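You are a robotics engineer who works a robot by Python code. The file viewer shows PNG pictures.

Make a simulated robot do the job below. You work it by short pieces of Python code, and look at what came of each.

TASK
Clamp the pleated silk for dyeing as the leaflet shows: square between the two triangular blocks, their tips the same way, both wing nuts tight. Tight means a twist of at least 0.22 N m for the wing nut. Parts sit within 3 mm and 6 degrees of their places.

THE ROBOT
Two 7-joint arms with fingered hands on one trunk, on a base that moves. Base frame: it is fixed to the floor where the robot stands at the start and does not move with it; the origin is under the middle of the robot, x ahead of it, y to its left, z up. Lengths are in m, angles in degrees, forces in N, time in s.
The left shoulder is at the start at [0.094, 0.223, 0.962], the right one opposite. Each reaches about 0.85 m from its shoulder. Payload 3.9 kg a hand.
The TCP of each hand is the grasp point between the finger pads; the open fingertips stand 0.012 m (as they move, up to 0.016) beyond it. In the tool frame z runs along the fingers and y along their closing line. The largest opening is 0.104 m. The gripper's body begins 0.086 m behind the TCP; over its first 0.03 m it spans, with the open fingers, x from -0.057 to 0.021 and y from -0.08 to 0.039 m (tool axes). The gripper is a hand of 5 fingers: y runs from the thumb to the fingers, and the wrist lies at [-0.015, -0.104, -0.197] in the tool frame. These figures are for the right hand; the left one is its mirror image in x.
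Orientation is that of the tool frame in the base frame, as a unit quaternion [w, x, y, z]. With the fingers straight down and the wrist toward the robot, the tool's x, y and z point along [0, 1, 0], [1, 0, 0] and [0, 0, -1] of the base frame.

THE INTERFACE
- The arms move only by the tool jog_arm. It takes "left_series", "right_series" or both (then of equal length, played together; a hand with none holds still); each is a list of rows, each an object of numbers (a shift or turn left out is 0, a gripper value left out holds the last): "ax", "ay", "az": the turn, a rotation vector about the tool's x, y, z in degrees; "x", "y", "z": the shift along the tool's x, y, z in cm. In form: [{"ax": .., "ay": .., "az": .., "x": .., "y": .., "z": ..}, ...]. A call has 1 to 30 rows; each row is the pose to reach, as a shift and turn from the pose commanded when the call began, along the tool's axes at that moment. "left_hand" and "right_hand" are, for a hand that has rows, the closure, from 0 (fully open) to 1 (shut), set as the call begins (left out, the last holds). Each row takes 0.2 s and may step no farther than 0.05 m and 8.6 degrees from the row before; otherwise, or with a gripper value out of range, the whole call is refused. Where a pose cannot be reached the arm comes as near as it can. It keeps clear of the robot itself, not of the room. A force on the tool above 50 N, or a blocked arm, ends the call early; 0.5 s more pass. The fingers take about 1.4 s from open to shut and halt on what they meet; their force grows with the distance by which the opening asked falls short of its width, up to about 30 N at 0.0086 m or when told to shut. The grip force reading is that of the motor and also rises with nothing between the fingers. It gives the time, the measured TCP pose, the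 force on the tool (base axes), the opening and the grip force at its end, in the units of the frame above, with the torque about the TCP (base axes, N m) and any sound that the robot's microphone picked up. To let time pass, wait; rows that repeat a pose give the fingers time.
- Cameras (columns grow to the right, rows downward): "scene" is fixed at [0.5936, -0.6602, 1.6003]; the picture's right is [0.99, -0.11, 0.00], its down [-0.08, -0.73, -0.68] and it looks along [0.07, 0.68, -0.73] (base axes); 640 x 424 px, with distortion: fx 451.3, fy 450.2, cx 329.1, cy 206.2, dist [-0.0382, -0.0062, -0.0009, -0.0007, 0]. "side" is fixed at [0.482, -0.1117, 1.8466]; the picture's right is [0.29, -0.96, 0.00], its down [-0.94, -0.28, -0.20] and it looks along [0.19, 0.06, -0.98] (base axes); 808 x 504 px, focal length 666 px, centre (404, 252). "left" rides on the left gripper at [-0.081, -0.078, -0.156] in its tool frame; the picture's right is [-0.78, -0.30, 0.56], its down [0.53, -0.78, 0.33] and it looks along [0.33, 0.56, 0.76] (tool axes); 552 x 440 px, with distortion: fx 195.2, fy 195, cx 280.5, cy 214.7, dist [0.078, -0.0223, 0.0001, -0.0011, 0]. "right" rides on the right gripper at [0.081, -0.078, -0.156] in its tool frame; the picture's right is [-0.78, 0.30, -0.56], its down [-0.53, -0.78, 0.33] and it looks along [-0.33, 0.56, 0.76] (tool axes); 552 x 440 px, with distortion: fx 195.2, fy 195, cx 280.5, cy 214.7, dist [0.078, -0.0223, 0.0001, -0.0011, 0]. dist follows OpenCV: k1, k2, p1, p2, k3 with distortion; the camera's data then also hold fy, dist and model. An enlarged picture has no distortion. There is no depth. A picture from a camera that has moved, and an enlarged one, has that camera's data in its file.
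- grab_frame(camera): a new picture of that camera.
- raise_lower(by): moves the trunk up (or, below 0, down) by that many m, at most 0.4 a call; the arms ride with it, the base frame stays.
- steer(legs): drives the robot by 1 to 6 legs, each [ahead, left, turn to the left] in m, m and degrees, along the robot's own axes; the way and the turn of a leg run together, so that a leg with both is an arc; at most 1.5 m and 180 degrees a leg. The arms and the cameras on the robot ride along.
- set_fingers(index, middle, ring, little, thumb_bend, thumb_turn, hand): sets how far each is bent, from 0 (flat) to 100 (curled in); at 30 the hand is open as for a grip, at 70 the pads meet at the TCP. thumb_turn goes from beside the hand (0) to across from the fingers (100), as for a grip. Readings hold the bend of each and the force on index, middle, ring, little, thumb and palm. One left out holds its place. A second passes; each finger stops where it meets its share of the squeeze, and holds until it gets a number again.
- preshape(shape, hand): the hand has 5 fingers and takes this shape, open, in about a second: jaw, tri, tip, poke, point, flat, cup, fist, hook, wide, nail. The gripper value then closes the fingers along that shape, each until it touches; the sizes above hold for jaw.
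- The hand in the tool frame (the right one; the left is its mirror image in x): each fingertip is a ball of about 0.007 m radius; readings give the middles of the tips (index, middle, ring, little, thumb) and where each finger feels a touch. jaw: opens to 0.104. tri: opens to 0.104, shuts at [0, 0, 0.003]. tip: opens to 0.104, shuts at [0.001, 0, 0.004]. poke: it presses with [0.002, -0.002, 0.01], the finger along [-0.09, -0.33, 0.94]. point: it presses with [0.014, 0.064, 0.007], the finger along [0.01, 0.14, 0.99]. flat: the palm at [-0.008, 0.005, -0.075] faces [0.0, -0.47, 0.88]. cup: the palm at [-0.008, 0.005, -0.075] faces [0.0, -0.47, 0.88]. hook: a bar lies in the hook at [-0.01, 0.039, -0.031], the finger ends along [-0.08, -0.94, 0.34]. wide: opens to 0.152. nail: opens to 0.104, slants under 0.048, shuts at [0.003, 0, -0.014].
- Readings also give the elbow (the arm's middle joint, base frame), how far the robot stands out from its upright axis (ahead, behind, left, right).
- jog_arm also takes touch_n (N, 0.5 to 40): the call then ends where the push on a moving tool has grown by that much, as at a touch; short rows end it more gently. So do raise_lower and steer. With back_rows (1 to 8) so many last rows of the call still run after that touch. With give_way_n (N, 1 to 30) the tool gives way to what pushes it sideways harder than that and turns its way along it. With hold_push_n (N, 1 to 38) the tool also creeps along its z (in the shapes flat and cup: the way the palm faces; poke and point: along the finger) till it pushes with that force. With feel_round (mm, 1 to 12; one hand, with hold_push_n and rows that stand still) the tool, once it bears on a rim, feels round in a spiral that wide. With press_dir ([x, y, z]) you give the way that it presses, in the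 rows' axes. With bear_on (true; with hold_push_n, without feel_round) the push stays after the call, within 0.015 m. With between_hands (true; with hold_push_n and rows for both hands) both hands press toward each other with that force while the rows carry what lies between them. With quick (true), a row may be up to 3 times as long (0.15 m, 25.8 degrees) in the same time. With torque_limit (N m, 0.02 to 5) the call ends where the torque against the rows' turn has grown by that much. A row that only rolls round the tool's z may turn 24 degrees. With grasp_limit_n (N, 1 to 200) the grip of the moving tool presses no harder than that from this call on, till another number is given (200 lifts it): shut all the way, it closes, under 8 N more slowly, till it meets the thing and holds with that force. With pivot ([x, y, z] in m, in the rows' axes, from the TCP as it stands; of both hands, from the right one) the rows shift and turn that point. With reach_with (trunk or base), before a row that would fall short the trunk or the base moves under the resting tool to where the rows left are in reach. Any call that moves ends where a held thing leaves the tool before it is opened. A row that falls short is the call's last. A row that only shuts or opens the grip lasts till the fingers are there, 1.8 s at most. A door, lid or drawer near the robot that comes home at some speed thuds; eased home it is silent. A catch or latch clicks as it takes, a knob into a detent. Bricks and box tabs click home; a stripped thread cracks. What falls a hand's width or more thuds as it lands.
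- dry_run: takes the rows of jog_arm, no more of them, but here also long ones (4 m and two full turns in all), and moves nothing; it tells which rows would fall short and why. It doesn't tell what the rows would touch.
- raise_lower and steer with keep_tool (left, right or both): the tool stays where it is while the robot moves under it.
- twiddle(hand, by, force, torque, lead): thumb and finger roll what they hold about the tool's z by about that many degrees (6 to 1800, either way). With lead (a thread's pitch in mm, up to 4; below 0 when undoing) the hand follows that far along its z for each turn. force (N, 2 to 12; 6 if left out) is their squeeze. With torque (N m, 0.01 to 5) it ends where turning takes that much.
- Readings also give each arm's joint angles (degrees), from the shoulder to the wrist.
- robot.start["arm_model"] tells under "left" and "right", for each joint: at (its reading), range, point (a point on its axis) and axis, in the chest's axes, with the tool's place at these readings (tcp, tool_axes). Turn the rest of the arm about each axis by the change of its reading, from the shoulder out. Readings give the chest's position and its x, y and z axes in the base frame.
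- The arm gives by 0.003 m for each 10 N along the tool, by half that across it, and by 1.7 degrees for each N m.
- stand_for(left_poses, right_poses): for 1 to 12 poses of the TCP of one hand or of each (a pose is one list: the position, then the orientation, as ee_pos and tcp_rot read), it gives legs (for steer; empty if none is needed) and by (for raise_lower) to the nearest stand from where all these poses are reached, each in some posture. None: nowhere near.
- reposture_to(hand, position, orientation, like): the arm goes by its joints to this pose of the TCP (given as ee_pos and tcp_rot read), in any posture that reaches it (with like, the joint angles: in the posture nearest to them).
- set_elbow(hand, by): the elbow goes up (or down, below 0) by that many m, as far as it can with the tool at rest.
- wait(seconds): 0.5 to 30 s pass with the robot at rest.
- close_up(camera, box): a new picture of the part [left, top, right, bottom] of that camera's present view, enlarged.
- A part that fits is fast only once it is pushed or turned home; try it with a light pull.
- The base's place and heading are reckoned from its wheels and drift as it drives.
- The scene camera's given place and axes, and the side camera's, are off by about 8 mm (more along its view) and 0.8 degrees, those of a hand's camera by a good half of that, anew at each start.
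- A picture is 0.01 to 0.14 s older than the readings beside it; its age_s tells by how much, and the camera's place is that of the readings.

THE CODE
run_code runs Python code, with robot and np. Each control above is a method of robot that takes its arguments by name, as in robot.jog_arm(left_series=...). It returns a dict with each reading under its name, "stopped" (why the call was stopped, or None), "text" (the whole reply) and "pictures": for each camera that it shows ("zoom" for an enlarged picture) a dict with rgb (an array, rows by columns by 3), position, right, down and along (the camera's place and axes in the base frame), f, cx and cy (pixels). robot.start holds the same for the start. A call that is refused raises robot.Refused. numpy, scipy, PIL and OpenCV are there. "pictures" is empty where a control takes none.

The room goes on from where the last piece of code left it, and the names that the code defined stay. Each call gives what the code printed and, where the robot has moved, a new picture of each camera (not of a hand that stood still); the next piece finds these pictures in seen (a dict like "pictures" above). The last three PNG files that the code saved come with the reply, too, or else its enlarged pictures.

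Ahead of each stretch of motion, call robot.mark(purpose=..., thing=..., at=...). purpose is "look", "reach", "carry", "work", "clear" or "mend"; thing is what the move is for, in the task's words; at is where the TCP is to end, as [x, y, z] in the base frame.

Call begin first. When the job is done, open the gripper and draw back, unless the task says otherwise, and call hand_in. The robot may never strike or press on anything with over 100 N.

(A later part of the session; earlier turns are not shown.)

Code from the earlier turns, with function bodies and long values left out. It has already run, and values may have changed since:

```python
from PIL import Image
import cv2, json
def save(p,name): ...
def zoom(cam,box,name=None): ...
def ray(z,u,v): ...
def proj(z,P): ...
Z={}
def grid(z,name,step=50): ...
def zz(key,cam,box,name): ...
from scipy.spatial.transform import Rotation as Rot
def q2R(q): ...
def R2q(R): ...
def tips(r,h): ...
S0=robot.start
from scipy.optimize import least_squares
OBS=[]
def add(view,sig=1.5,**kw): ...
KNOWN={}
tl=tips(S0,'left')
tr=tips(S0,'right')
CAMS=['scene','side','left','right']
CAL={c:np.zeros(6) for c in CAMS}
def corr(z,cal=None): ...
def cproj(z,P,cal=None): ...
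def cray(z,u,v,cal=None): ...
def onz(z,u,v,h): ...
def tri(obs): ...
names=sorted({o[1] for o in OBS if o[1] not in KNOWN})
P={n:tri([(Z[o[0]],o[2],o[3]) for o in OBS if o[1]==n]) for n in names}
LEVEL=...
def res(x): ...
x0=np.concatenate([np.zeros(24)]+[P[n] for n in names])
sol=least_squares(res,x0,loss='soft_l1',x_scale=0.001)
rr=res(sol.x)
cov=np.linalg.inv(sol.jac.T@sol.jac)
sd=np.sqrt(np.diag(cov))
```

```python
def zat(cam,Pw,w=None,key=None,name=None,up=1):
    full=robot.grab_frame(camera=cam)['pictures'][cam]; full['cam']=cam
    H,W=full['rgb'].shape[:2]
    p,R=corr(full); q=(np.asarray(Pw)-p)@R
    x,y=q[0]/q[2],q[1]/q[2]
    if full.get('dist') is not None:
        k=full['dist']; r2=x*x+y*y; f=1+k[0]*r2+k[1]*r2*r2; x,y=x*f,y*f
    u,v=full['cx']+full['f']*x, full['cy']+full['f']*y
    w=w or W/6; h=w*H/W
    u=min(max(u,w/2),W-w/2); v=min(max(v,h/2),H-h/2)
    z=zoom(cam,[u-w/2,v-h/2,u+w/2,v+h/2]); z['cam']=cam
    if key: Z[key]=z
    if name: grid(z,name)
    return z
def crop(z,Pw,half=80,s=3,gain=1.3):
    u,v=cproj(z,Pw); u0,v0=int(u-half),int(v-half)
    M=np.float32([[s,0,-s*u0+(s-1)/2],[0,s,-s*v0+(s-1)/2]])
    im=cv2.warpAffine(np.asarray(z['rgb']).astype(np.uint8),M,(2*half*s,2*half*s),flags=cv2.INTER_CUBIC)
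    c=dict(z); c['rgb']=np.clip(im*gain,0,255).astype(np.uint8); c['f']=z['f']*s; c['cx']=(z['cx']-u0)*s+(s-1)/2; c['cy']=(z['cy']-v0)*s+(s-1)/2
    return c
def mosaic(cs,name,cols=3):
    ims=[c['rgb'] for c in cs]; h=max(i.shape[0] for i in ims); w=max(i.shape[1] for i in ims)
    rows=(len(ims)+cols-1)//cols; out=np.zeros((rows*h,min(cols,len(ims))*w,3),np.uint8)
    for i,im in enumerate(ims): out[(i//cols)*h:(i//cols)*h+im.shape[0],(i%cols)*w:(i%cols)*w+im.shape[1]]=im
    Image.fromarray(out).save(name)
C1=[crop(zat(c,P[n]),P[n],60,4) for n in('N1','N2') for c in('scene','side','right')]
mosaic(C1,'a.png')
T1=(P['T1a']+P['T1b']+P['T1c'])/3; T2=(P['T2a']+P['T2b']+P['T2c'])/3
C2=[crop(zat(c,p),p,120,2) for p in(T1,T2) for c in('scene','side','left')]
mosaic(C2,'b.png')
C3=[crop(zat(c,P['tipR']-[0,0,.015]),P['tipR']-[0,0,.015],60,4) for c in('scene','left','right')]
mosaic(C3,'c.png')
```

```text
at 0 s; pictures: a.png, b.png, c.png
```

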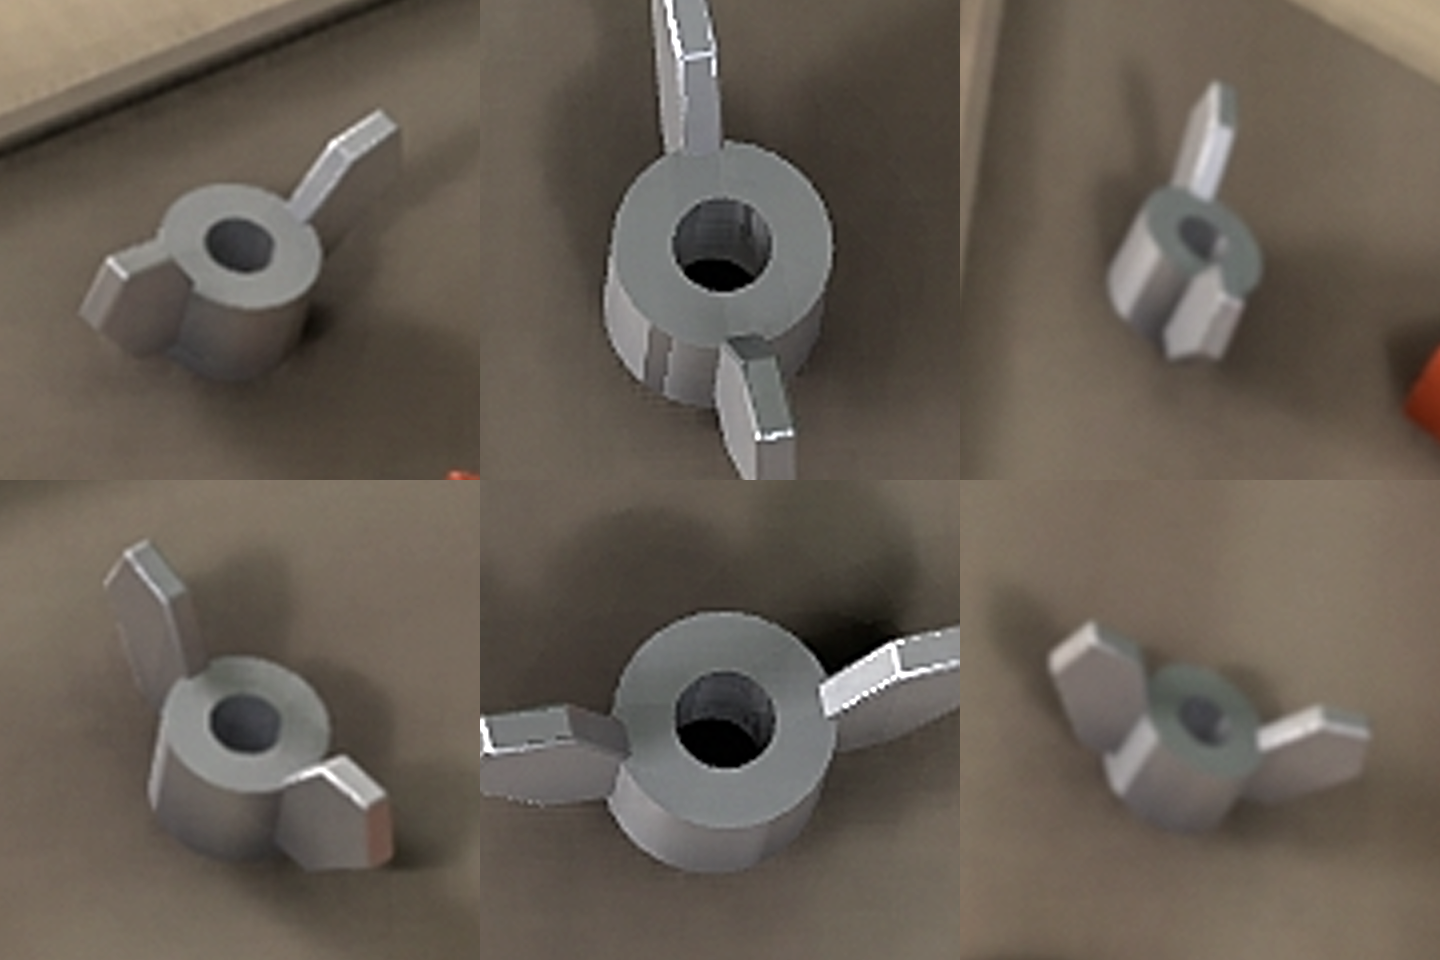

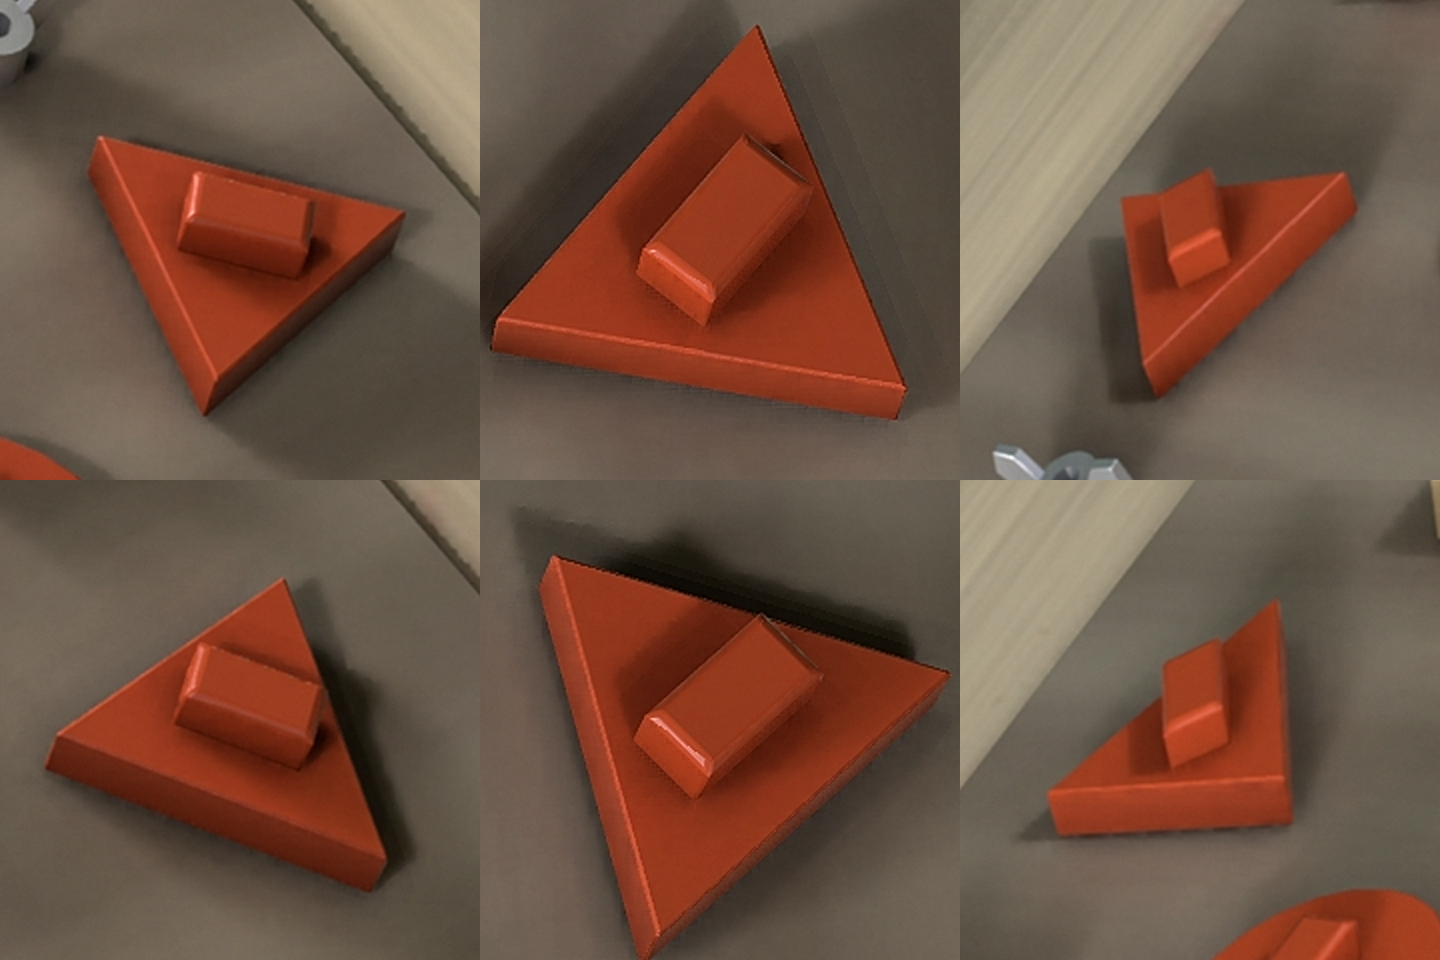

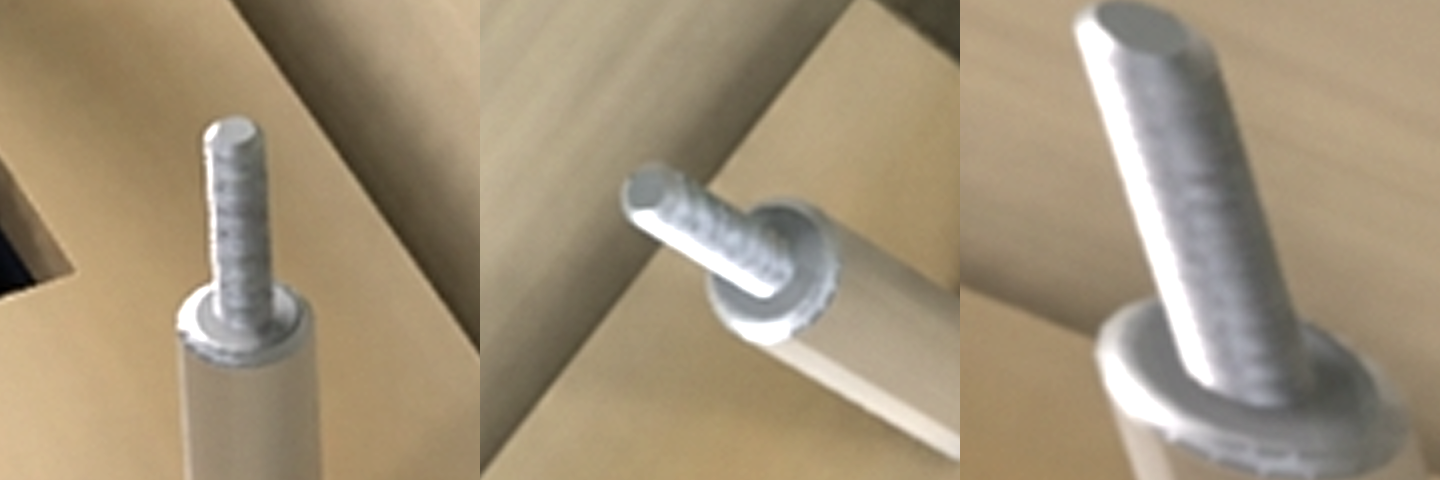

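```python
np.set_printoptions(precision=4,suppress=True,linewidth=160)
pg=[tri([(C2[0],*a),(C2[1],*b)]) for a,b in [((199,173),(175,250)),((311,201),(268,139)),((304,238),(328,181)),((191,212),(233,288))]]
print(np.array(pg),np.mean(pg,0),T1)
print('T1 top b',tri([(C2[0],216,377),(C2[1],426,387)]),'bot',tri([(C2[0],206,414),(C2[1],417,419)]))
print('T1 top c',tri([(C2[0],101,137),(C2[1],19,318)]),'bot',tri([(C2[0],88,173),(C2[1],11,349)]),'a',tri([(C2[0],406,212),(C2[1],277,26)]))
print('peg base',tri([(C2[0],178,247),(C2[1],226,325)]),tri([(C2[3],175,241),(C2[4],218,317)]),tri([(C2[3],300,287),(C2[5],0,0)]))
print('T2',tri([(C2[3],283,98),(C2[4],75,76)]),tri([(C2[3],387,377),(C2[4],469,193)]),tri([(C2[3],57,254),(C2[4],180,454)]))
print('N1 wings',tri([(C1[0],336,150),(C1[1],218,55)]),tri([(C1[0],118,264),(C1[1],293,433)]),tri([(C1[0],390,118),(C1[2],262,85)]),tri([(C1[0],240,245),(C1[1],242,245),(C1[2],242,240)]))
print('N2 wings',tri([(C1[3],176,120),(C1[4],90,246)]),tri([(C1[3],335,282),(C1[4],418,180)]),tri([(C1[3],378,320),(C1[5],405,235)]),tri([(C1[3],140,65),(C1[5],137,145)]),tri([(C1[3],245,243),(C1[4],245,240),(C1[5],245,242)]))
print('silk bot',onz(Z['s_silk'],167,250,.804),'bar bot', tri([(Z['s_silk'],246,388),(Z['d_silk'],572,443)]), tri([(Z['l_mat'],473,123),(Z['d_silk'],495,443)]))
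AM=S0['arm_model']; print(S0['chest position'],S0['chest axes'])
zz('d_robot','side',[190,380,420,504],'a.png'); zz('s_robot','scene',[100,200,420,424],'b.png')
```

```text
[[ 0.9103 -0.1044  0.8267]
 [ 0.9293 -0.1121  0.8264]
 [ 0.9248 -0.1215  0.8284]
 [ 0.9066 -0.1133  0.8275]] [ 0.9177 -0.1128  0.8272] [ 0.9183 -0.1128  0.8163]
T1 top b [ 0.905  -0.1423  0.8171] bot [ 0.9051 -0.1427  0.8059]
T1 top c [ 0.8991 -0.0865  0.8157] bot [ 0.8989 -0.0865  0.8046] a [ 0.9503 -0.1089  0.8161]
peg base [ 0.9057 -0.1139  0.8175] [ 0.9301 -0.2081  0.8172] [ 0.9618 -0.2092  0.8552]
T2 [ 0.9588 -0.1807  0.816 ] [ 0.9582 -0.2367  0.8159] [ 0.9097 -0.2082  0.8163]
N1 wings [ 0.8956 -0.0529  0.8226] [ 0.871  -0.0653  0.8234] [ 0.9015 -0.0494  0.8229] [ 0.8861 -0.0577  0.8156]
N2 wings [ 0.7898 -0.1014  0.8218] [ 0.8003 -0.1211  0.8226] [ 0.8036 -0.1252  0.8231] [ 0.7874 -0.0962  0.8239] [ 0.7951 -0.1111  0.8156]
silk bot [ 0.7459 -0.2831  0.804 ] bar bot [ 0.77   -0.3612  0.808 ] [ 0.7597 -0.327   0.8045]
[0.0576, 0.0001, 0.9713] [[0.9546, 0.0001, -0.2979], [0.0, 1.0, 0.0005], [0.2979, -0.0004, 0.9546]]
d_robot (504, 808, 3) 2338.2
s_robot (422, 640, 3) 830.3
at 0 s; pictures: a.png, b.png
```

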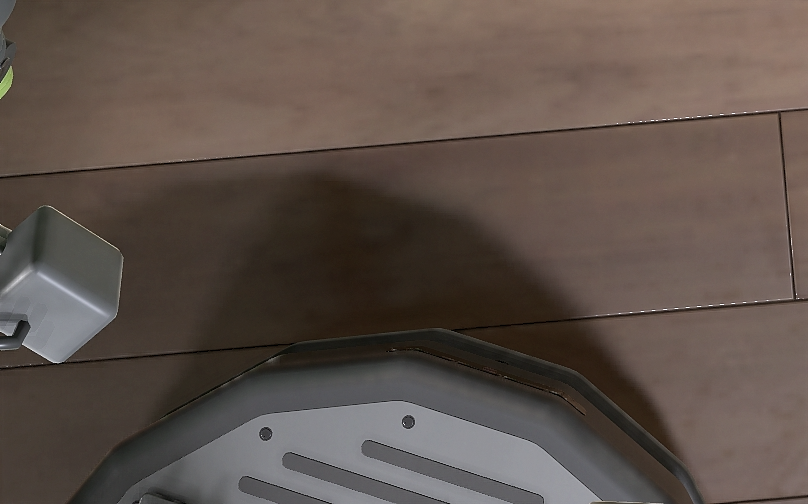

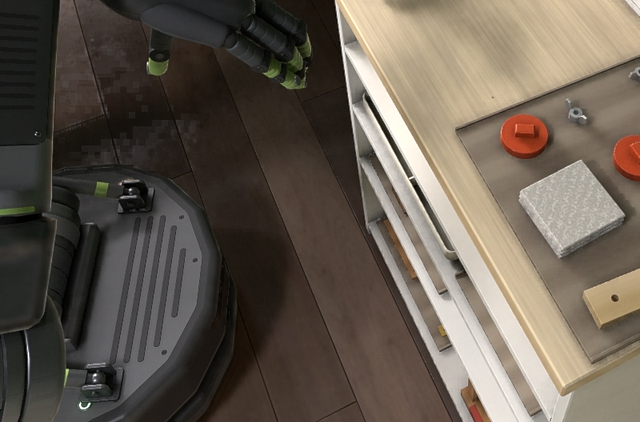

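```python
O=(P['hFL']+P['hBL']+P['hBR']+P['hFR'])/4
ex=(P['bBR']-P['bBL']+P['bFR']-P['bFL']); ex[2]=0; ex/=np.linalg.norm(ex); ey=np.array([-ex[1],ex[0],0]); ez=np.array([0,0,1.])
HT=np.degrees(np.arctan2(ey[1],ey[0])); print(O,ex,ey,HT,(P['tipL']+P['tipR'])/2,(P['bBR']+P['bBL']+P['bFR']+P['bFL'])/4)
def totab(p): d=np.asarray(p)-O; return np.array([d@ex,d@ey,p[2]])
def fromtab(X,Y,z): p=O+X*ex+Y*ey; p[2]=z; return p
print('screws',tri([(Z['d_robot'],265,434),(Z['s_robot'],181,217)]),tri([(Z['d_robot'],408,421),(Z['s_robot'],195,260)]))
for h in(.05,.15,.25): print(h,onz(Z['d_robot'],440,328,h),onz(Z['d_robot'],293,343,h),onz(Z['s_robot'],238,290,h))
print('cab foot',totab(onz(Z['s_robot'],367,230,0)),totab(onz(Z['s_robot'],448,420,0)))
print('table edge',totab(onz(Z['s_robot'],562,388,.8)),totab(onz(Z['s_robot'],340,0,.8)))
def FK(h,q,full=False):
    m=AM[h]; R=np.eye(3); t=np.zeros(3); pts=[]
    for i in range(7):
        a=np.array(m['axis'][i]); a/=np.linalg.norm(a); p=np.array(m['point'][i])
        pts.append(R@p+t)
        Ri=Rot.from_rotvec(a*np.radians(q[i]-m['at'][i])).as_matrix()
        t=t+R@(p-Ri@p); R=R@Ri
    Rt=np.array(m['tool_axes']).T
    u,_,vt=np.linalg.svd(Rt); Rt=u@vt
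    if full: return R@np.array(m['tcp'])+t,R@Rt,np.array(pts)
    return R@np.array(m['tcp'])+t,R@Rt
def chest(r): return np.array(r['chest position']),np.array(r['chest axes']).T
cp,cR=chest(S0)
for h in('left','right'):
    p,R,pts=FK(h,S0[h+'_joint angles'],True); print(cp+cR@p,S0[h+'_ee_pos']); print((cp+pts@cR.T).round(3))
def Rdown(head):
    a=np.radians(head); y=np.array([np.cos(a),np.sin(a),0]); z=np.array([0,0,-1.]); return np.stack([np.cross(y,z),y,z],1)
def pose(p,R): return [float(v) for v in list(p)+R2q(R)]
silk=(P['kBL']+P['kBR']+P['kFL']+P['kFR'])/4; bar=(P['rhB']+P['rhF'])/2
for n,p in dict(T1=T1,T2=T2,N1=P['N1'],N2=P['N2'],silk=silk,bar=bar).items(): print(n,p,totab(p))
r=robot.stand_for(right_poses=[pose(T1,Rdown(66)),pose(T2,Rdown(58)),pose(silk,Rdown(24)),pose(bar,Rdown(106)),pose(O+[0,0,.05],Rdown(21.6)),pose(P['tipL'],Rdown(60))],left_poses=[pose(O,Rdown(-38)),pose(P['tipL'],Rdown(0))])
print(r['text'])
```

```text
[0.5711 0.2184 0.8185] [ 0.3669 -0.9303  0.    ] [0.9303 0.3669 0.    ] 21.524605143965672 [0.5714 0.2192 0.8906] [0.5715 0.2183 0.8185]
screws [0.1846 0.1252 0.2449] [0.2191 0.0387 0.2446]
0.05 [0.2568 0.0554 0.05  ] [0.2155 0.1556 0.05  ] [0.2554 0.0686 0.05  ]
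0.15 [0.2693 0.046  0.15  ] [0.2303 0.1407 0.15  ] [0.2769 0.0214 0.15  ]
0.25 [0.2817 0.0367 0.25  ] [0.245  0.1257 0.25  ] [ 0.2985 -0.0259  0.25  ]
cab foot [-0.0076 -0.0673  0.    ] [ 0.4058 -0.0843  0.    ]
table edge [ 0.6402 -0.0877  0.8   ] [ 0.0829 -0.0865  0.8   ]
[0.4729 0.1175 1.0992] [0.4766, 0.1166, 1.0989]
[[0.093 0.154 0.96 ]
 [0.093 0.224 0.96 ]
 [0.167 0.273 1.003]
 [0.341 0.374 1.115]
 [0.36  0.302 1.18 ]
 [0.368 0.132 1.296]
 [0.401 0.132 1.252]]
[ 0.4449 -0.199   1.0577] [0.4471, -0.2011, 1.056]
[[ 0.093 -0.153  0.96 ]
 [ 0.093 -0.222  0.96 ]
 [ 0.155 -0.294  0.988]
 [ 0.306 -0.449  1.066]
 [ 0.326 -0.38   1.134]
 [ 0.34  -0.214  1.255]
 [ 0.373 -0.214  1.211]]
T1 [ 0.9183 -0.1128  0.8163] [0.4355 0.2014 0.8163]
T2 [ 0.9421 -0.2086  0.8162] [0.5334 0.1884 0.8162]
N1 [ 0.8863 -0.0578  0.8154] [0.3726 0.1918 0.8154]
N2 [ 0.7949 -0.111   0.8154] [0.3886 0.0873 0.8154]
silk [ 0.7652 -0.2342  0.8279] [0.4923 0.0145 0.8279]
bar [ 0.8609 -0.3147  0.8182] [0.6023 0.0739 0.8182]
legs: [[0.3, -0.075, 0.0], [0.0, 0.0, 30.0]]
by: 0.1
at 0 s; pictures: scene, side
```

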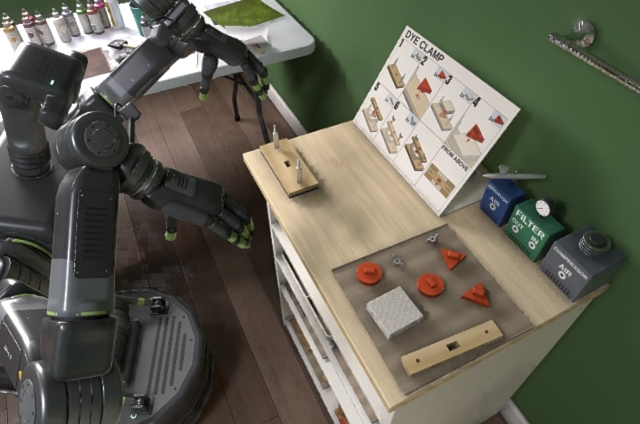

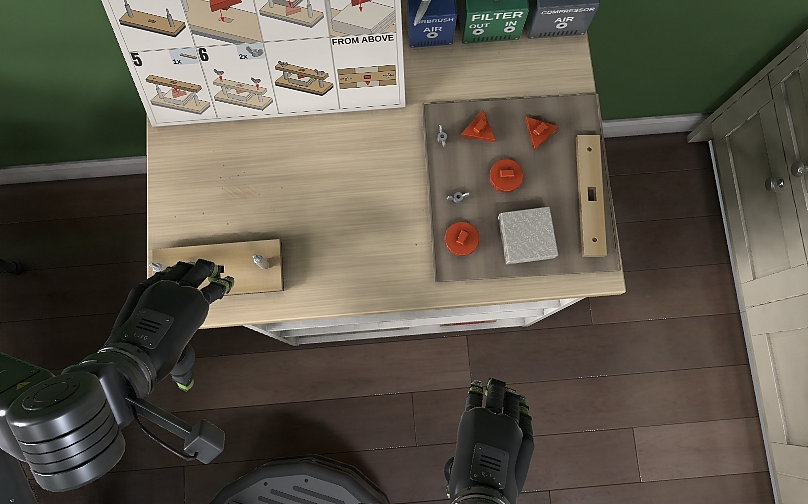

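```python
import time
C4=[crop(zat(c,silk-[0,0,.01],w=w),silk-[0,0,.01],h,s) for c,w,h,s in(('scene',None,200,1),('left',None,200,1),('right',None,200,1))]
mosaic(C4,'a.png')
zat('side',bar,key='d_bar',name='b.png'); zat('scene',bar+[-.05,-.02,0],key='s_bar',name='c.png')
print('cupboard',totab(onz({**S0['pictures']['side'],'cam':'side'},715,140,0)),totab(onz({**S0['pictures']['side'],'cam':'side'},775,500,0)))
def rodr(a,t):
    K=np.array([[0,-a[2],a[1]],[a[2],0,-a[0]],[-a[1],a[0],0]]); return np.eye(3)+np.sin(t)*K+(1-np.cos(t))*K@K
MD={}
for h in AM:
    m=AM[h]; A=np.array(m['axis']); A/=np.linalg.norm(A,axis=1)[:,None]; Rt=np.array(m['tool_axes']).T; u,_,vt=np.linalg.svd(Rt)
    MD[h]=(A,np.array(m['point']),np.array(m['at']),np.array(m['range']),np.array(m['tcp']),u@vt)
def FKJ(h,q):
    A,Pp,at,rg,tcp,Rt=MD[h]; R=np.eye(3); t=np.zeros(3); pts=np.zeros((7,3)); ax=np.zeros((7,3))
    for i in range(7):
        pts[i]=R@Pp[i]+t; ax[i]=R@A[i]; Ri=rodr(A[i],np.radians(q[i]-at[i])); t=t+R@(Pp[i]-Ri@Pp[i]); R=R@Ri
    p=R@tcp+t; J=np.vstack([np.cross(ax,p-pts).T,ax.T]); return p,R@Rt,J,pts
def margin(h,q): rg=MD[h][3]; return np.minimum(q-rg[:,0],rg[:,1]-q)
def IK(h,p,R,ch,q0,it=60,null=1.0):
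    cp,cR=ch; pt=cR.T@(p-cp); Rt=cR.T@R; q=np.array(q0,float); rg=MD[h][3]
    for k in range(it):
        pc,Rc,J,pts=FKJ(h,q); e=np.concatenate([pt-pc,.3*Rot.from_matrix(Rt@Rc.T).as_rotvec()]); J=J.copy(); J[3:]*=.3
        Ji=J.T@np.linalg.inv(J@J.T+1e-4*np.eye(6))
        g=(np.exp(-(q-rg[:,0])/15)-np.exp(-(rg[:,1]-q)/15))*.3*null*(k<it-5)
        dq=Ji@e+(np.eye(7)-Ji@J)@g; n=np.abs(dq).max(); dq*=min(1,.3/max(n,1e-9))
        q=np.clip(q+np.degrees(dq),rg[:,0],rg[:,1])
    return q,np.linalg.norm(e),cp+cR@pts[3]
def mkchest(X,Y,head,dz):
    b=fromtab(X,Y,0); Rz=Rot.from_euler('z',head,degrees=True).as_matrix(); return b+Rz@(cp+[0,0,dz]),Rz@cR
def at(p,z): return np.array([p[0],p[1],z])
tasks=[('right','T1',at(T1,.825),66),('right','T2',at(T2,.825),58.5),('right','T2l',at(T2,.825),-31.5),('right','silk',at(silk,.815),24),('right','bar',at(bar,.815),106.7),('right','N1',at(P['N1'],.81),117),('right','N1b',at(P['N1'],.81),-63),('right','N2',at(P['N2'],.81),29),('right','O',at(O,.9),21.5),('right','O111',at(O,.88),111.5),
 ('right','R-40',at(P['tipR'],.9),-40),('right','R140',at(P['tipR'],.9),140),('right','L-20',at(P['tipL'],.9),-20),('right','L140',at(P['tipL'],.9),140),('left','O21',at(O,.825),21.5),('left','O-38',at(O,.825),-38.5),('left','O-98',at(O,.825),-98.5),('left','L-100',at(P['tipL'],.9),-100),('left','L80',at(P['tipL'],.9),80)]
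for st in [(.22,-.45,21.5,.1),(.22,-.45,21.5,.2),(.25,-.45,21.5,.28)]:
    ch=mkchest(*st); print(st)
    for h,n,p,hd in tasks:
        q,e,el=IK(h,p,Rdown(hd),ch,S0[h+'_joint angles']); print('  ',h,n,q.round(0),'m',margin(h,q).min().round(0),'e',round(e,3),totab(el).round(2))
```

```text
cupboard [1.2473 0.4307 0.    ] [ 1.2282 -0.5726 -0.    ]
(0.22, -0.45, 21.5, 0.1)
   right T1 [  96.   47.  -79.   82.  -90.   55. -172.] m 0.0 e 0.113 [ 0.67 -0.12  1.02]
   right T2 [  90.   57.  -71.   82.  -90.   58. -172.] m 0.0 e 0.131 [ 0.71 -0.17  1.01]
   right T2l [ 114.   44. -107.   91. -122.   85.  -76.] m 30.0 e 0.0 [ 0.66 -0.11  1.08]
   right silk [  85.   77.  -77.  135. -132.   68. -118.] m 9.0 e 0.0 [ 0.76 -0.27  1.03]
   right bar [  69.   50.  -29.   68.  -86.  100. -172.] m 0.0 e 0.444 [ 0.69 -0.18  0.94]
   right N1 [  94.   14.  -54.   31.  -88.   90. -172.] m 0.0 e 0.48 [ 0.51 -0.04  1.  ]
   right N1b [ 116.    9. -118.   65.  -95.   97.  -43.] m 18.0 e 0.0 [ 0.48 -0.03  1.1 ]
   right N2 [  99.   52.  -91.  121. -132.   70. -112.] m 23.0 e 0.0 [ 0.69 -0.14  1.03]
   right O [ 125.  -20.  -97.   83. -108.   87.  -75.] m 3.0 e 0.0 [ 0.31 -0.07  1.15]
   right O111 [ 105.   -4.  -84.   82.  -89.   59. -172.] m 0.0 e 0.073 [ 0.4  -0.03  1.05]
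   right R-40 [ 131.  -23. -107.   70.  -77.  106.  -31.] m 0.0 e 0.027 [ 0.3  -0.09  1.18]
   right R140 [  92.   -4.  -61.   76.  -87.   88. -172.] m 0.0 e 0.267 [ 0.41 -0.04  0.99]
   right L-20 [123. -23. -99.  45. -97. 107. -54.] m 0.0 e 0.245 [ 0.3  -0.07  1.14]
   right L140 [ 104.  -23.  -61.   23.  -81.   81. -172.] m 0.0 e 0.441 [ 0.3  -0.06  1.05]
   left O21 [ 94.  67. -85. 140.  46. -79.  76.] m 4.0 e 0.0 [-0.3  -0.21  1.03]
   left O-38 [ 79.  73. -66. 124.  90. -56. -14.] m 20.0 e 0.0 [-0.31 -0.25  1.02]
   left O-98 [ 92.  58. -77. 101. 118. -84. -79.] m 31.0 e 0.0 [-0.27 -0.17  1.01]
   left L-100 [108.  65. -84.  96. 128. -96. -87.] m 19.0 e 0.0 [-0.29 -0.2   1.06]
   left L80 [ 137.   57. -116.  132.   73. -103.  128.] m 12.0 e 0.0 [-0.27 -0.19  1.15]
(0.22, -0.45, 21.5, 0.2)
   right T1 [  88.   45.  -84.   76.  -90.   44. -172.] m 0.0 e 0.138 [ 0.66 -0.12  1.08]
   right T2 [  81.   54.  -74.   76.  -90.   46. -172.] m 0.0 e 0.16 [ 0.7  -0.17  1.07]
   right T2l [ 102.   41. -107.   85. -130.   78.  -71.] m 34.0 e 0.0 [ 0.64 -0.1   1.13]
   right silk [  66.   72.  -76.  128. -150.   59. -112.] m 14.0 e 0.0 [ 0.75 -0.26  1.08]
   right bar [  66.   47.  -35.   57.  -87.   91. -172.] m 0.0 e 0.509 [ 0.67 -0.17  1.02]
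   right N1 [  91.    6.  -56.    8.  -85.   83. -172.] m 0.0 e 0.567 [ 0.47 -0.04  1.07]
   right N1b [ 102.    8. -114.   57. -107.   94.  -42.] m 21.0 e 0.0 [ 0.47 -0.03  1.12]
   right N2 [  86.   50.  -94.  114. -147.   62. -108.] m 17.0 e 0.0 [ 0.68 -0.15  1.08]
   right O [ 107.  -21. -102.   82. -124.   88.  -73.] m 2.0 e 0.0 [ 0.31 -0.06  1.16]
   right O111 [ 100.   -4.  -97.   80.  -91.   46. -172.] m 0.0 e 0.083 [ 0.4  -0.03  1.12]
   right R-40 [ 114.  -23. -109.   69.  -92.  105.  -26.] m 0.0 e 0.034 [ 0.3  -0.06  1.19]
   right R140 [  86.   -1.  -70.   74.  -89.   78. -172.] m 0.0 e 0.304 [ 0.42 -0.05  1.05]
   right L-20 [ 102.  -23. -100.   45. -116.  107.  -51.] m 0.0 e 0.261 [ 0.3  -0.06  1.13]
   right L140 [  94.  -23.  -67.   19.  -83.   74. -172.] m 0.0 e 0.489 [ 0.3  -0.07  1.1 ]
   left O21 [ 75.  64. -86. 133.  26. -72.  79.] m 11.0 e 0.0 [-0.29 -0.22  1.08]
   left O-38 [ 70.  70. -74. 118.  81. -43. -17.] m 26.0 e 0.0 [-0.31 -0.25  1.09]
   left O-98 [ 79.  55. -76.  96. 111. -78. -86.] m 37.0 e 0.0 [-0.26 -0.18  1.07]
   left L-100 [ 90.  65. -79.  95. 119. -88. -93.] m 27.0 e 0.0 [-0.29 -0.2   1.12]
   left L80 [ 116.   57. -115.  131.   56. -100.  134.] m 13.0 e 0.0 [-0.27 -0.16  1.18]
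(0.25, -0.45, 21.5, 0.28)
   right T1 [  84.   38.  -90.   68.  -90.   34. -172.] m 0.0 e 0.145 [ 0.66 -0.11  1.13]
   right T2 [  78.   48.  -81.   70.  -90.   36. -172.] m 0.0 e 0.163 [ 0.7  -0.15  1.13]
   right T2l [  94.   33. -110.   77. -134.   73.  -65.] m 30.0 e 0.0 [ 0.64 -0.08  1.17]
   right silk [  49.   61.  -69.  119. -164.   59. -111.] m 0.0 e 0.0 [ 0.75 -0.26  1.09]
   right bar [  64.   40.  -40.   47.  -88.   82. -172.] m 0.0 e 0.548 [ 0.67 -0.16  1.07]
   right N1 [  83.    6.  -58.   14.  -84.   74. -172.] m 0.0 e 0.551 [ 0.51 -0.06  1.1 ]
   right N1b [  89.   -2. -108.   39. -117.   90.  -46.] m 21.0 e 0.0 [ 0.44 -0.05  1.13]
   right N2 [  81.   41. -100.  104. -157.   57.  -99.] m 7.0 e 0.0 [ 0.67 -0.13  1.12]
   right O [  91.  -23. -103.   69. -138.   86.  -77.] m 0.0 e 0.036 [ 0.33 -0.08  1.15]
   right O111 [  92.  -11. -102.   66.  -91.   40. -172.] m 0.0 e 0.118 [ 0.39 -0.05  1.15]
   right R-40 [  94.  -23. -107.   55. -112.  108.  -30.] m 0.0 e 0.095 [ 0.33 -0.07  1.17]
   right R140 [  82.   -8.  -77.   61.  -89.   70. -172.] m 0.0 e 0.351 [ 0.41 -0.06  1.11]
   right L-20 [  86.  -23. -101.   34. -131.  105.  -53.] m 0.0 e 0.345 [ 0.33 -0.08  1.13]
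   right L140 [  87.  -23.  -68.    6.  -82.   66. -172.] m 0.0 e 0.547 [ 0.33 -0.08  1.14]
   left O21 [ 62.  65. -85. 123.  14. -59.  81.] m 21.0 e 0.0 [-0.26 -0.24  1.13]
   left O-38 [ 64.  69. -79. 108.  84. -33. -30.] m 36.0 e 0.0 [-0.27 -0.25  1.15]
   left O-98 [ 70.  53. -76.  86. 108. -74. -98.] m 41.0 e 0.0 [-0.23 -0.18  1.12]
   left L-100 [  79.   63.  -77.   87.  115.  -85. -104.] m 30.0 e 0.0 [-0.26 -0.21  1.17]
   left L80 [  92.   62. -103.  126.   39.  -96.  129.] m 18.0 e 0.0 [-0.25 -0.19  1.19]
at 0 s; pictures: a.png, b.png, c.png
```

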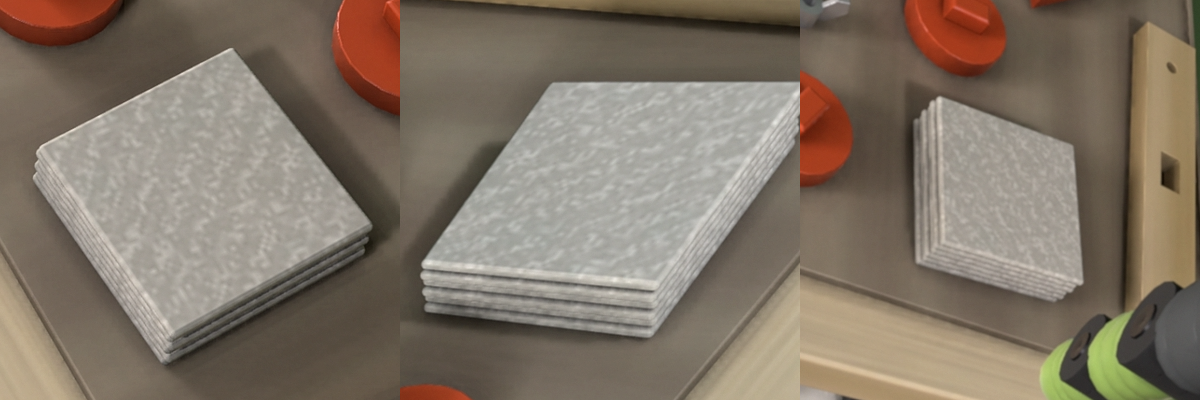

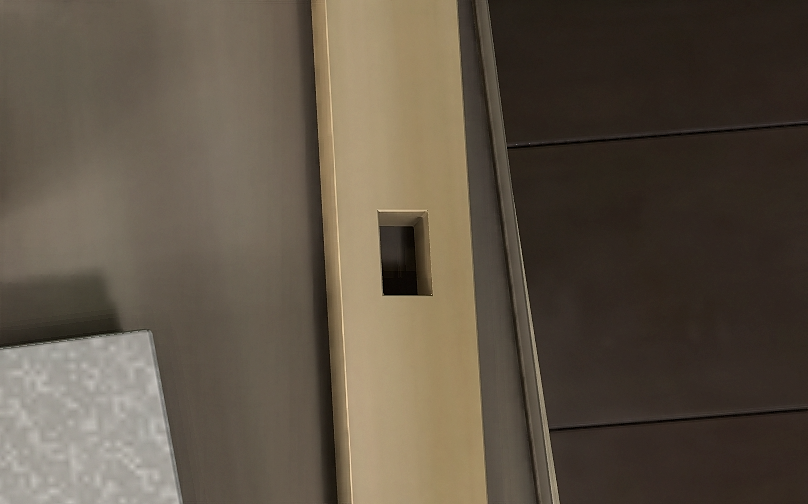

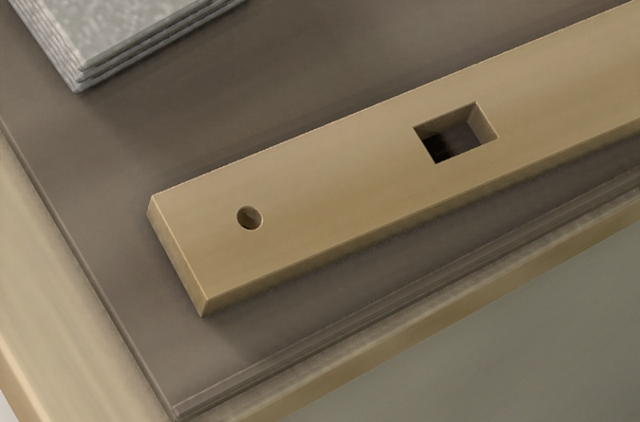

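```python
QB=np.array([90,50,-70,100,90,-60,30.]); QL=np.array([80,60,-75,115,70,-55,30.])
def hand_over(zR,alpha,head=HT):
    zR=np.array(zR,float); zR/=np.linalg.norm(zR)
    f=np.array([np.cos(np.radians(head)),np.sin(np.radians(head)),0]); f=f-zR*(f@zR); f/=np.linalg.norm(f)
    up=np.cross(f,zR); y=f*np.cos(np.radians(alpha))+up*np.sin(np.radians(alpha))
    return np.stack([np.cross(y,zR),y,zR],1)
def leftof(RR,sgn):
    y=sgn*RR[:,0]; z=-RR[:,2]; return np.stack([np.cross(y,z),y,z],1)
tasks=[('right','T1',at(T1,.825),66),('right','T1l',at(T1,.825),-24),('right','T2l',at(T2,.825),-31.5),('right','silk',at(silk,.815),24),('right','bar',at(bar,.815),106.7),('right','N1',at(P['N1'],.81),100),('right','N2',at(P['N2'],.81),29),('right','O',at(O,.9),21.5),('right','O111',at(O,.88),111.5),
 ('right','R0',at(P['tipR'],.9),0),('right','R140',at(P['tipR'],.9),140),('right','L50',at(P['tipL'],.9),50),('right','L140',at(P['tipL'],.9),140),('left','O21',at(O,.825),21.5),('left','L-100',at(P['tipL'],.9),-100),('left','L40',at(P['tipL'],.9),40),('left','N2',at(P['N2'],.81),0)]
for st in [(.17,-.48,21.5,.2),(.17,-.50,28,.15),(.13,-.50,15,.2)]:
    ch=mkchest(*st); print(st)
    for h,n,p,hd in tasks:
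        q,e,el=IK(h,p,Rdown(hd),ch,QB if h=='right' else QL); print('  ',h,n,q.round(0),'m',margin(h,q).min().round(0),'e',round(e,3),totab(el).round(2))
ch=mkchest(.17,-.48,21.5,.2); ph=fromtab(.2,0.0,1.03)
for sgn,als in((-1,(0,30,45,60,90)),(1,(-60,-45,-30,0))):
  for al in als:
    RR=hand_over(-ex,al); RL=leftof(RR,sgn)
    q,e,el=IK('right',ph,RR,ch,QB); q2,e2,el2=IK('left',ph,RL,ch,QL)
    print(sgn,al,q.round(0),margin('right',q).min().round(0),round(e,3),'|',q2.round(0),margin('left',q2).min().round(0),round(e2,3))
```

```text
(0.17, -0.48, 21.5, 0.2)
   right T1 [ 81.  42. -69.  64.  91. -52. -33.] m 62.0 e 0.0 [ 0.6  -0.15  1.06]
   right T1l [ 92.  34. -90.  75.  42. -80.  95.] m 35.0 e 0.0 [ 0.56 -0.11  1.08]
   right T2l [ 90.  43. -86.  75.  42. -78.  94.] m 37.0 e 0.0 [ 0.6  -0.15  1.09]
   right silk [ 69.  76. -76. 119.  37. -50.  59.] m 25.0 e 0.0 [ 0.7  -0.31  1.1 ]
   right bar [ 77.  57. -65.  53. 115. -83. -97.] m 32.0 e 0.0 [ 0.66 -0.21  1.07]
   right N1 [ 84.  28. -67.  44. 103. -70. -74.] m 42.0 e 0.0 [ 0.53 -0.11  1.05]
   right N2 [ 77.  54. -79. 108.  38. -58.  57.] m 36.0 e 0.0 [ 0.65 -0.21  1.06]
   right O [ 106.  -11. -100.   90.   53.  -88.  105.] m 12.0 e 0.0 [ 0.31 -0.07  1.15]
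   right O111 [ 92.   4. -85.  82.  83. -56. -15.] m 27.0 e 0.0 [ 0.4  -0.07  1.07]
   right R0 [ 115.   -7. -108.   97.   65.  -92.  127.] m 16.0 e 0.0 [ 0.33 -0.07  1.2 ]
   right R140 [ 94.  10. -82.  79. 106. -70. -55.] m 33.0 e 0.0 [ 0.43 -0.07  1.09]
   right L50 [ 97. -15. -92.  80.  46. -75.  71.] m 8.0 e 0.0 [ 0.29 -0.08  1.11]
   right L140 [ 97. -18. -85.  46. 109. -69. -61.] m 5.0 e 0.0 [ 0.27 -0.09  1.11]
   left O21 [ 75.  52. -83. 127.  27. -78.  79.] m 17.0 e 0.0 [-0.3  -0.2   1.05]
   left L-100 [ 94.  56. -83.  91. 120. -85. -89.] m 30.0 e 0.0 [-0.31 -0.19  1.12]
   left L40 [ 92.  62. -88. 133.  41. -87.  91.] m 11.0 e 0.0 [-0.33 -0.22  1.12]
   left N2 [ 84. -15. -88.  59.  35. -65.  62.] m 8.0 e 0.0 [ 0.05 -0.1   1.04]
(0.17, -0.5, 28, 0.15)
   right T1 [ 84.  52. -67.  68.  93. -56. -30.] m 59.0 e 0.0 [ 0.6  -0.15  1.03]
   right T1l [ 98.  44. -91.  80.  47. -83.  95.] m 32.0 e 0.0 [ 0.56 -0.11  1.07]
   right T2l [ 95.  53. -87.  80.  47. -81.  92.] m 34.0 e 0.0 [ 0.61 -0.15  1.07]
   right silk [ 73.  87. -75. 123.  46. -50.  57.] m 21.0 e 0.0 [ 0.7  -0.31  1.09]
   right bar [ 79.  67. -64.  56. 118. -86. -95.] m 29.0 e 0.0 [ 0.66 -0.22  1.05]
   right N1 [ 87.  39. -66.  51. 105. -72. -69.] m 43.0 e 0.0 [ 0.54 -0.11  1.02]
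   right N2 [ 81.  64. -77. 113.  45. -60.  56.] m 31.0 e 0.0 [ 0.65 -0.21  1.04]
   right O [ 117.   -3. -102.   94.   63.  -86.  107.] m 20.0 e 0.0 [ 0.31 -0.07  1.16]
   right O111 [ 97.  13. -82.  87.  87. -59. -12.] m 36.0 e 0.0 [ 0.4  -0.06  1.05]
   right R0 [ 124.    1. -109.  101.   74.  -91.  128.] m 24.0 e 0.0 [ 0.33 -0.07  1.2 ]
   right R140 [ 98.  19. -79.  83. 109. -73. -52.] m 42.0 e 0.0 [ 0.43 -0.06  1.07]
   right L50 [107.  -6. -92.  84.  55. -75.  74.] m 17.0 e 0.0 [ 0.29 -0.07  1.11]
   right L140 [101.  -8. -82.  54. 110. -71. -55.] m 15.0 e 0.0 [ 0.28 -0.07  1.08]
   left O21 [ 89.  43. -87. 122.  38. -78.  76.] m 22.0 e 0.0 [-0.3  -0.22  1.03]
   left L-100 [104.  42. -88.  80. 125. -90. -90.] m 25.0 e 0.0 [-0.3 -0.2  1.1]
   left L40 [108.  51. -94. 124.  52. -85.  88.] m 20.0 e 0.0 [-0.33 -0.24  1.11]
   left N2 [ 91. -23. -89.  47.  45. -62.  54.] m 0.0 e 0.039 [ 0.05 -0.14  1.03]
(0.13, -0.5, 15, 0.2)
   right T1 [ 86.  26. -66.  39.  95. -58. -50.] m 37.0 e 0.0 [ 0.52 -0.16  1.06]
   right T1l [ 91.  23. -86.  59.  41. -74.  84.] m 41.0 e 0.0 [ 0.5  -0.15  1.08]
   right T2l [ 90.  31. -84.  58.  42. -72.  82.] m 43.0 e 0.0 [ 0.54 -0.17  1.08]
   right silk [ 73.  66. -76. 108.  46. -49.  45.] m 36.0 e 0.0 [ 0.67 -0.34  1.08]
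   right bar [  90.   31.  -65.   10.  105.  -94. -116.] m 8.0 e 0.004 [ 0.54 -0.17  1.08]
   right N1 [ 93.   5. -65.   2. 103. -78. -97.] m 0.0 e 0.019 [ 0.45 -0.13  1.07]
   right N2 [ 79.  46. -79.  97.  44. -54.  46.] m 47.0 e 0.0 [ 0.61 -0.25  1.05]
   right O [103. -11. -98.  88.  50. -86.  97.] m 12.0 e 0.0 [ 0.32 -0.11  1.14]
   right O111 [ 92.   0. -85.  76.  90. -57. -26.] m 23.0 e 0.0 [ 0.38 -0.12  1.08]
   right R0 [ 112.   -7. -106.   94.   61.  -91.  119.] m 16.0 e 0.0 [ 0.34 -0.11  1.18]
   right R140 [ 95.   5. -83.  70. 110. -74. -65.] m 28.0 e 0.0 [ 0.41 -0.11  1.1 ]
   right L50 [ 96. -16. -91.  78.  47. -72.  64.] m 7.0 e 0.0 [ 0.29 -0.12  1.1 ]
   right L140 [ 97. -23. -85.  36. 112. -74. -71.] m 0.0 e 0.019 [ 0.25 -0.13  1.11]
   left O21 [ 76.  53. -84. 127.  27. -81.  85.] m 17.0 e 0.0 [-0.31 -0.17  1.05]
   left L-100 [ 91.  60. -78.  94. 119. -83. -85.] m 32.0 e 0.0 [-0.33 -0.18  1.11]
   left L40 [ 95.  64. -90. 133.  41. -90.  97.] m 11.0 e 0.0 [-0.35 -0.19  1.12]
   left N2 [ 86. -15. -88.  52.  36. -63.  62.] m 8.0 e 0.0 [ 0.05 -0.1   1.05]
-1 0 [ 36.  47. -37. 127.  52. -16.  89.] 17.0 0.0 | [ 95.  45. -80. 114. 107. -46. 149.] 23.0 0.0
-1 30 [ 23.  26. -19. 118. 114. -26. -10.] 26.0 0.0 | [ 65.  39. -49. 124.  68. -57. 143.] 20.0 0.0
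-1 45 [ 23.  17. -12. 111. 122. -40. -34.] 33.0 0.0 | [ 56.  37. -45. 128.  56. -53. 134.] 16.0 0.0
-1 60 [ 25.  12.  -9. 105. 128. -52. -52.] 35.0 0.0 | [ 50.  37. -44. 129.  45. -45. 125.] 15.0 0.0
-1 90 [ 33.   8.  -8.  92. 135. -73. -81.] 29.0 0.0 | [ 39.  35. -42. 126.  33. -24. 101.] 18.0 0.0
1 -60 [ 78.  57. -66. 125.  84. -40. 136.] 19.0 0.0 | [ 55.  43. -66. 117.  77.  17.  38.] 27.0 0.0
1 -45 [ 66.  56. -57. 129.  69. -36. 132.] 15.0 0.0 | [ 26.  14. -23. 111. 120. -31. -36.] 33.0 0.0
1 -30 [ 54.  54. -49. 130.  56. -32. 124.] 14.0 0.0 | [ 27.   9. -18. 104. 127. -44. -56.] 32.0 0.0
1 0 [ 36.  47. -37. 127.  52. -16.  89.] 17.0 0.0 | [ 35.   5. -16.  92. 134. -67. -86.] 28.0 0.0
at 0 s; pictures: none, as the robot has not moved
```

```python
LAST=dict(S0)
def upd(r,show=('left','right')):
    global LAST
    LAST={**LAST,**{k:v for k,v in r.items() if k!='pictures'}}
    print('t',r.get('clock'),'stopped:',r.get('stopped'))
    for h in show:
        if h+'_ee_pos' in r:
            R=q2R(r[h+'_tcp_rot'])
            print(' ',h,'p',r[h+'_ee_pos'],'head %.1f'%np.degrees(np.arctan2(R[1,1],R[0,1])),'z',R[:,2].round(3),'F',r[h+'_force'],'T',r[h+'_ft_torque'],'gap',r[h+'_finger_gap'],'grip',r[h+'_grasp_force'],'q',r[h+'_joint angles'])
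    return r
robot.mark(purpose='reach',thing='lower triangular block',at=[float(T2[0]),float(T2[1]),0.83])
r=upd(robot.raise_lower(by=0.15,keep_tool='both')); print(r['text'])
```

```text
t 2.9 stopped: None
  left p [0.477, 0.1165, 1.0974] head 0.0 z [-0.003  0.    -1.   ] F [-0.2, -0.4, -1.2] T [-0.03, 0.02, 0.02] gap 0.1036 grip 0.1 q [107.6, 37.8, -75.1, 111.5, 72.9, -96.7, 70.3]
  right p [0.4469, -0.2008, 1.0555] head -0.0 z [-0.004 -0.001 -1.   ] F [0.0, 0.1, -0.1] T [0.02, 0.01, -0.03] gap 0.1038 grip 0.1 q [99.8, 55.0, -71.4, 123.4, -108.7, 93.2, -115.0]
clock: 2.9
left_ee_pos: [0.477, 0.1165, 1.0974]
left_tcp_rot: [-0.001, 0.707, 0.707, -0.001]
left_force: [-0.2, -0.4, -1.2]
left_ft_torque: [-0.03, 0.02, 0.02]
left_finger_gap: 0.1036
left_grasp_force: 0.1
left_shape: jaw
left_bend: [30.0, 30.0, 30.0, 30.0, 30.0, 97.0]
left_finger forces: [0.1, 0.0, 0.0, 0.0, 0.1, 0.0]
left_fingertips: [[-0.0058, 0.0584, 0.0033], [0.011, 0.0591, 0.0043], [0.0281, 0.0598, 0.0001], [0.0432, 0.0569, -0.0196], [-0.0005, -0.0588, 0.0022]]
left_joint angles: [107.6, 37.8, -75.1, 111.5, 72.9, -96.7, 70.3]
left_elbow: [0.2946, 0.4108, 1.2028]
right_ee_pos: [0.4469, -0.2008, 1.0555]
right_tcp_rot: [-0.001, 0.707, 0.707, -0.002]
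right_force: [0.0, 0.1, -0.1]
right_ft_torque: [0.02, 0.01, -0.03]
right_finger_gap: 0.1038
right_grasp_force: 0.1
right_shape: jaw
right_bend: [30.0, 30.0, 30.0, 30.0, 30.0, 97.0]
right_finger forces: [0.0, 0.0, 0.0, 0.0, 0.1, 0.0]
right_fingertips: [[0.0056, 0.0586, 0.003], [-0.0112, 0.0593, 0.0047], [-0.0277, 0.0585, 0.0003], [-0.0431, 0.0566, -0.0194], [0.0002, -0.0591, 0.0012]]
right_joint angles: [99.8, 55.0, -71.4, 123.4, -108.7, 93.2, -115.0]
right_elbow: [0.2321, -0.4802, 1.1609]
trunk travel left (down, up): [-0.25, 0.141]
robot x, y, heading: [-0.0003, 0.002, -0.1]
stands out: [0.553, 0.393, 0.478, 0.551]
chest position: [-0.0093, -0.0006, 1.1356]
chest axes: [[0.9973, 0.0, -0.0735], [0.0, 1.0, 0.0005], [0.0735, -0.0005, 0.9973]]
at 3 s; pictures: scene, side
```

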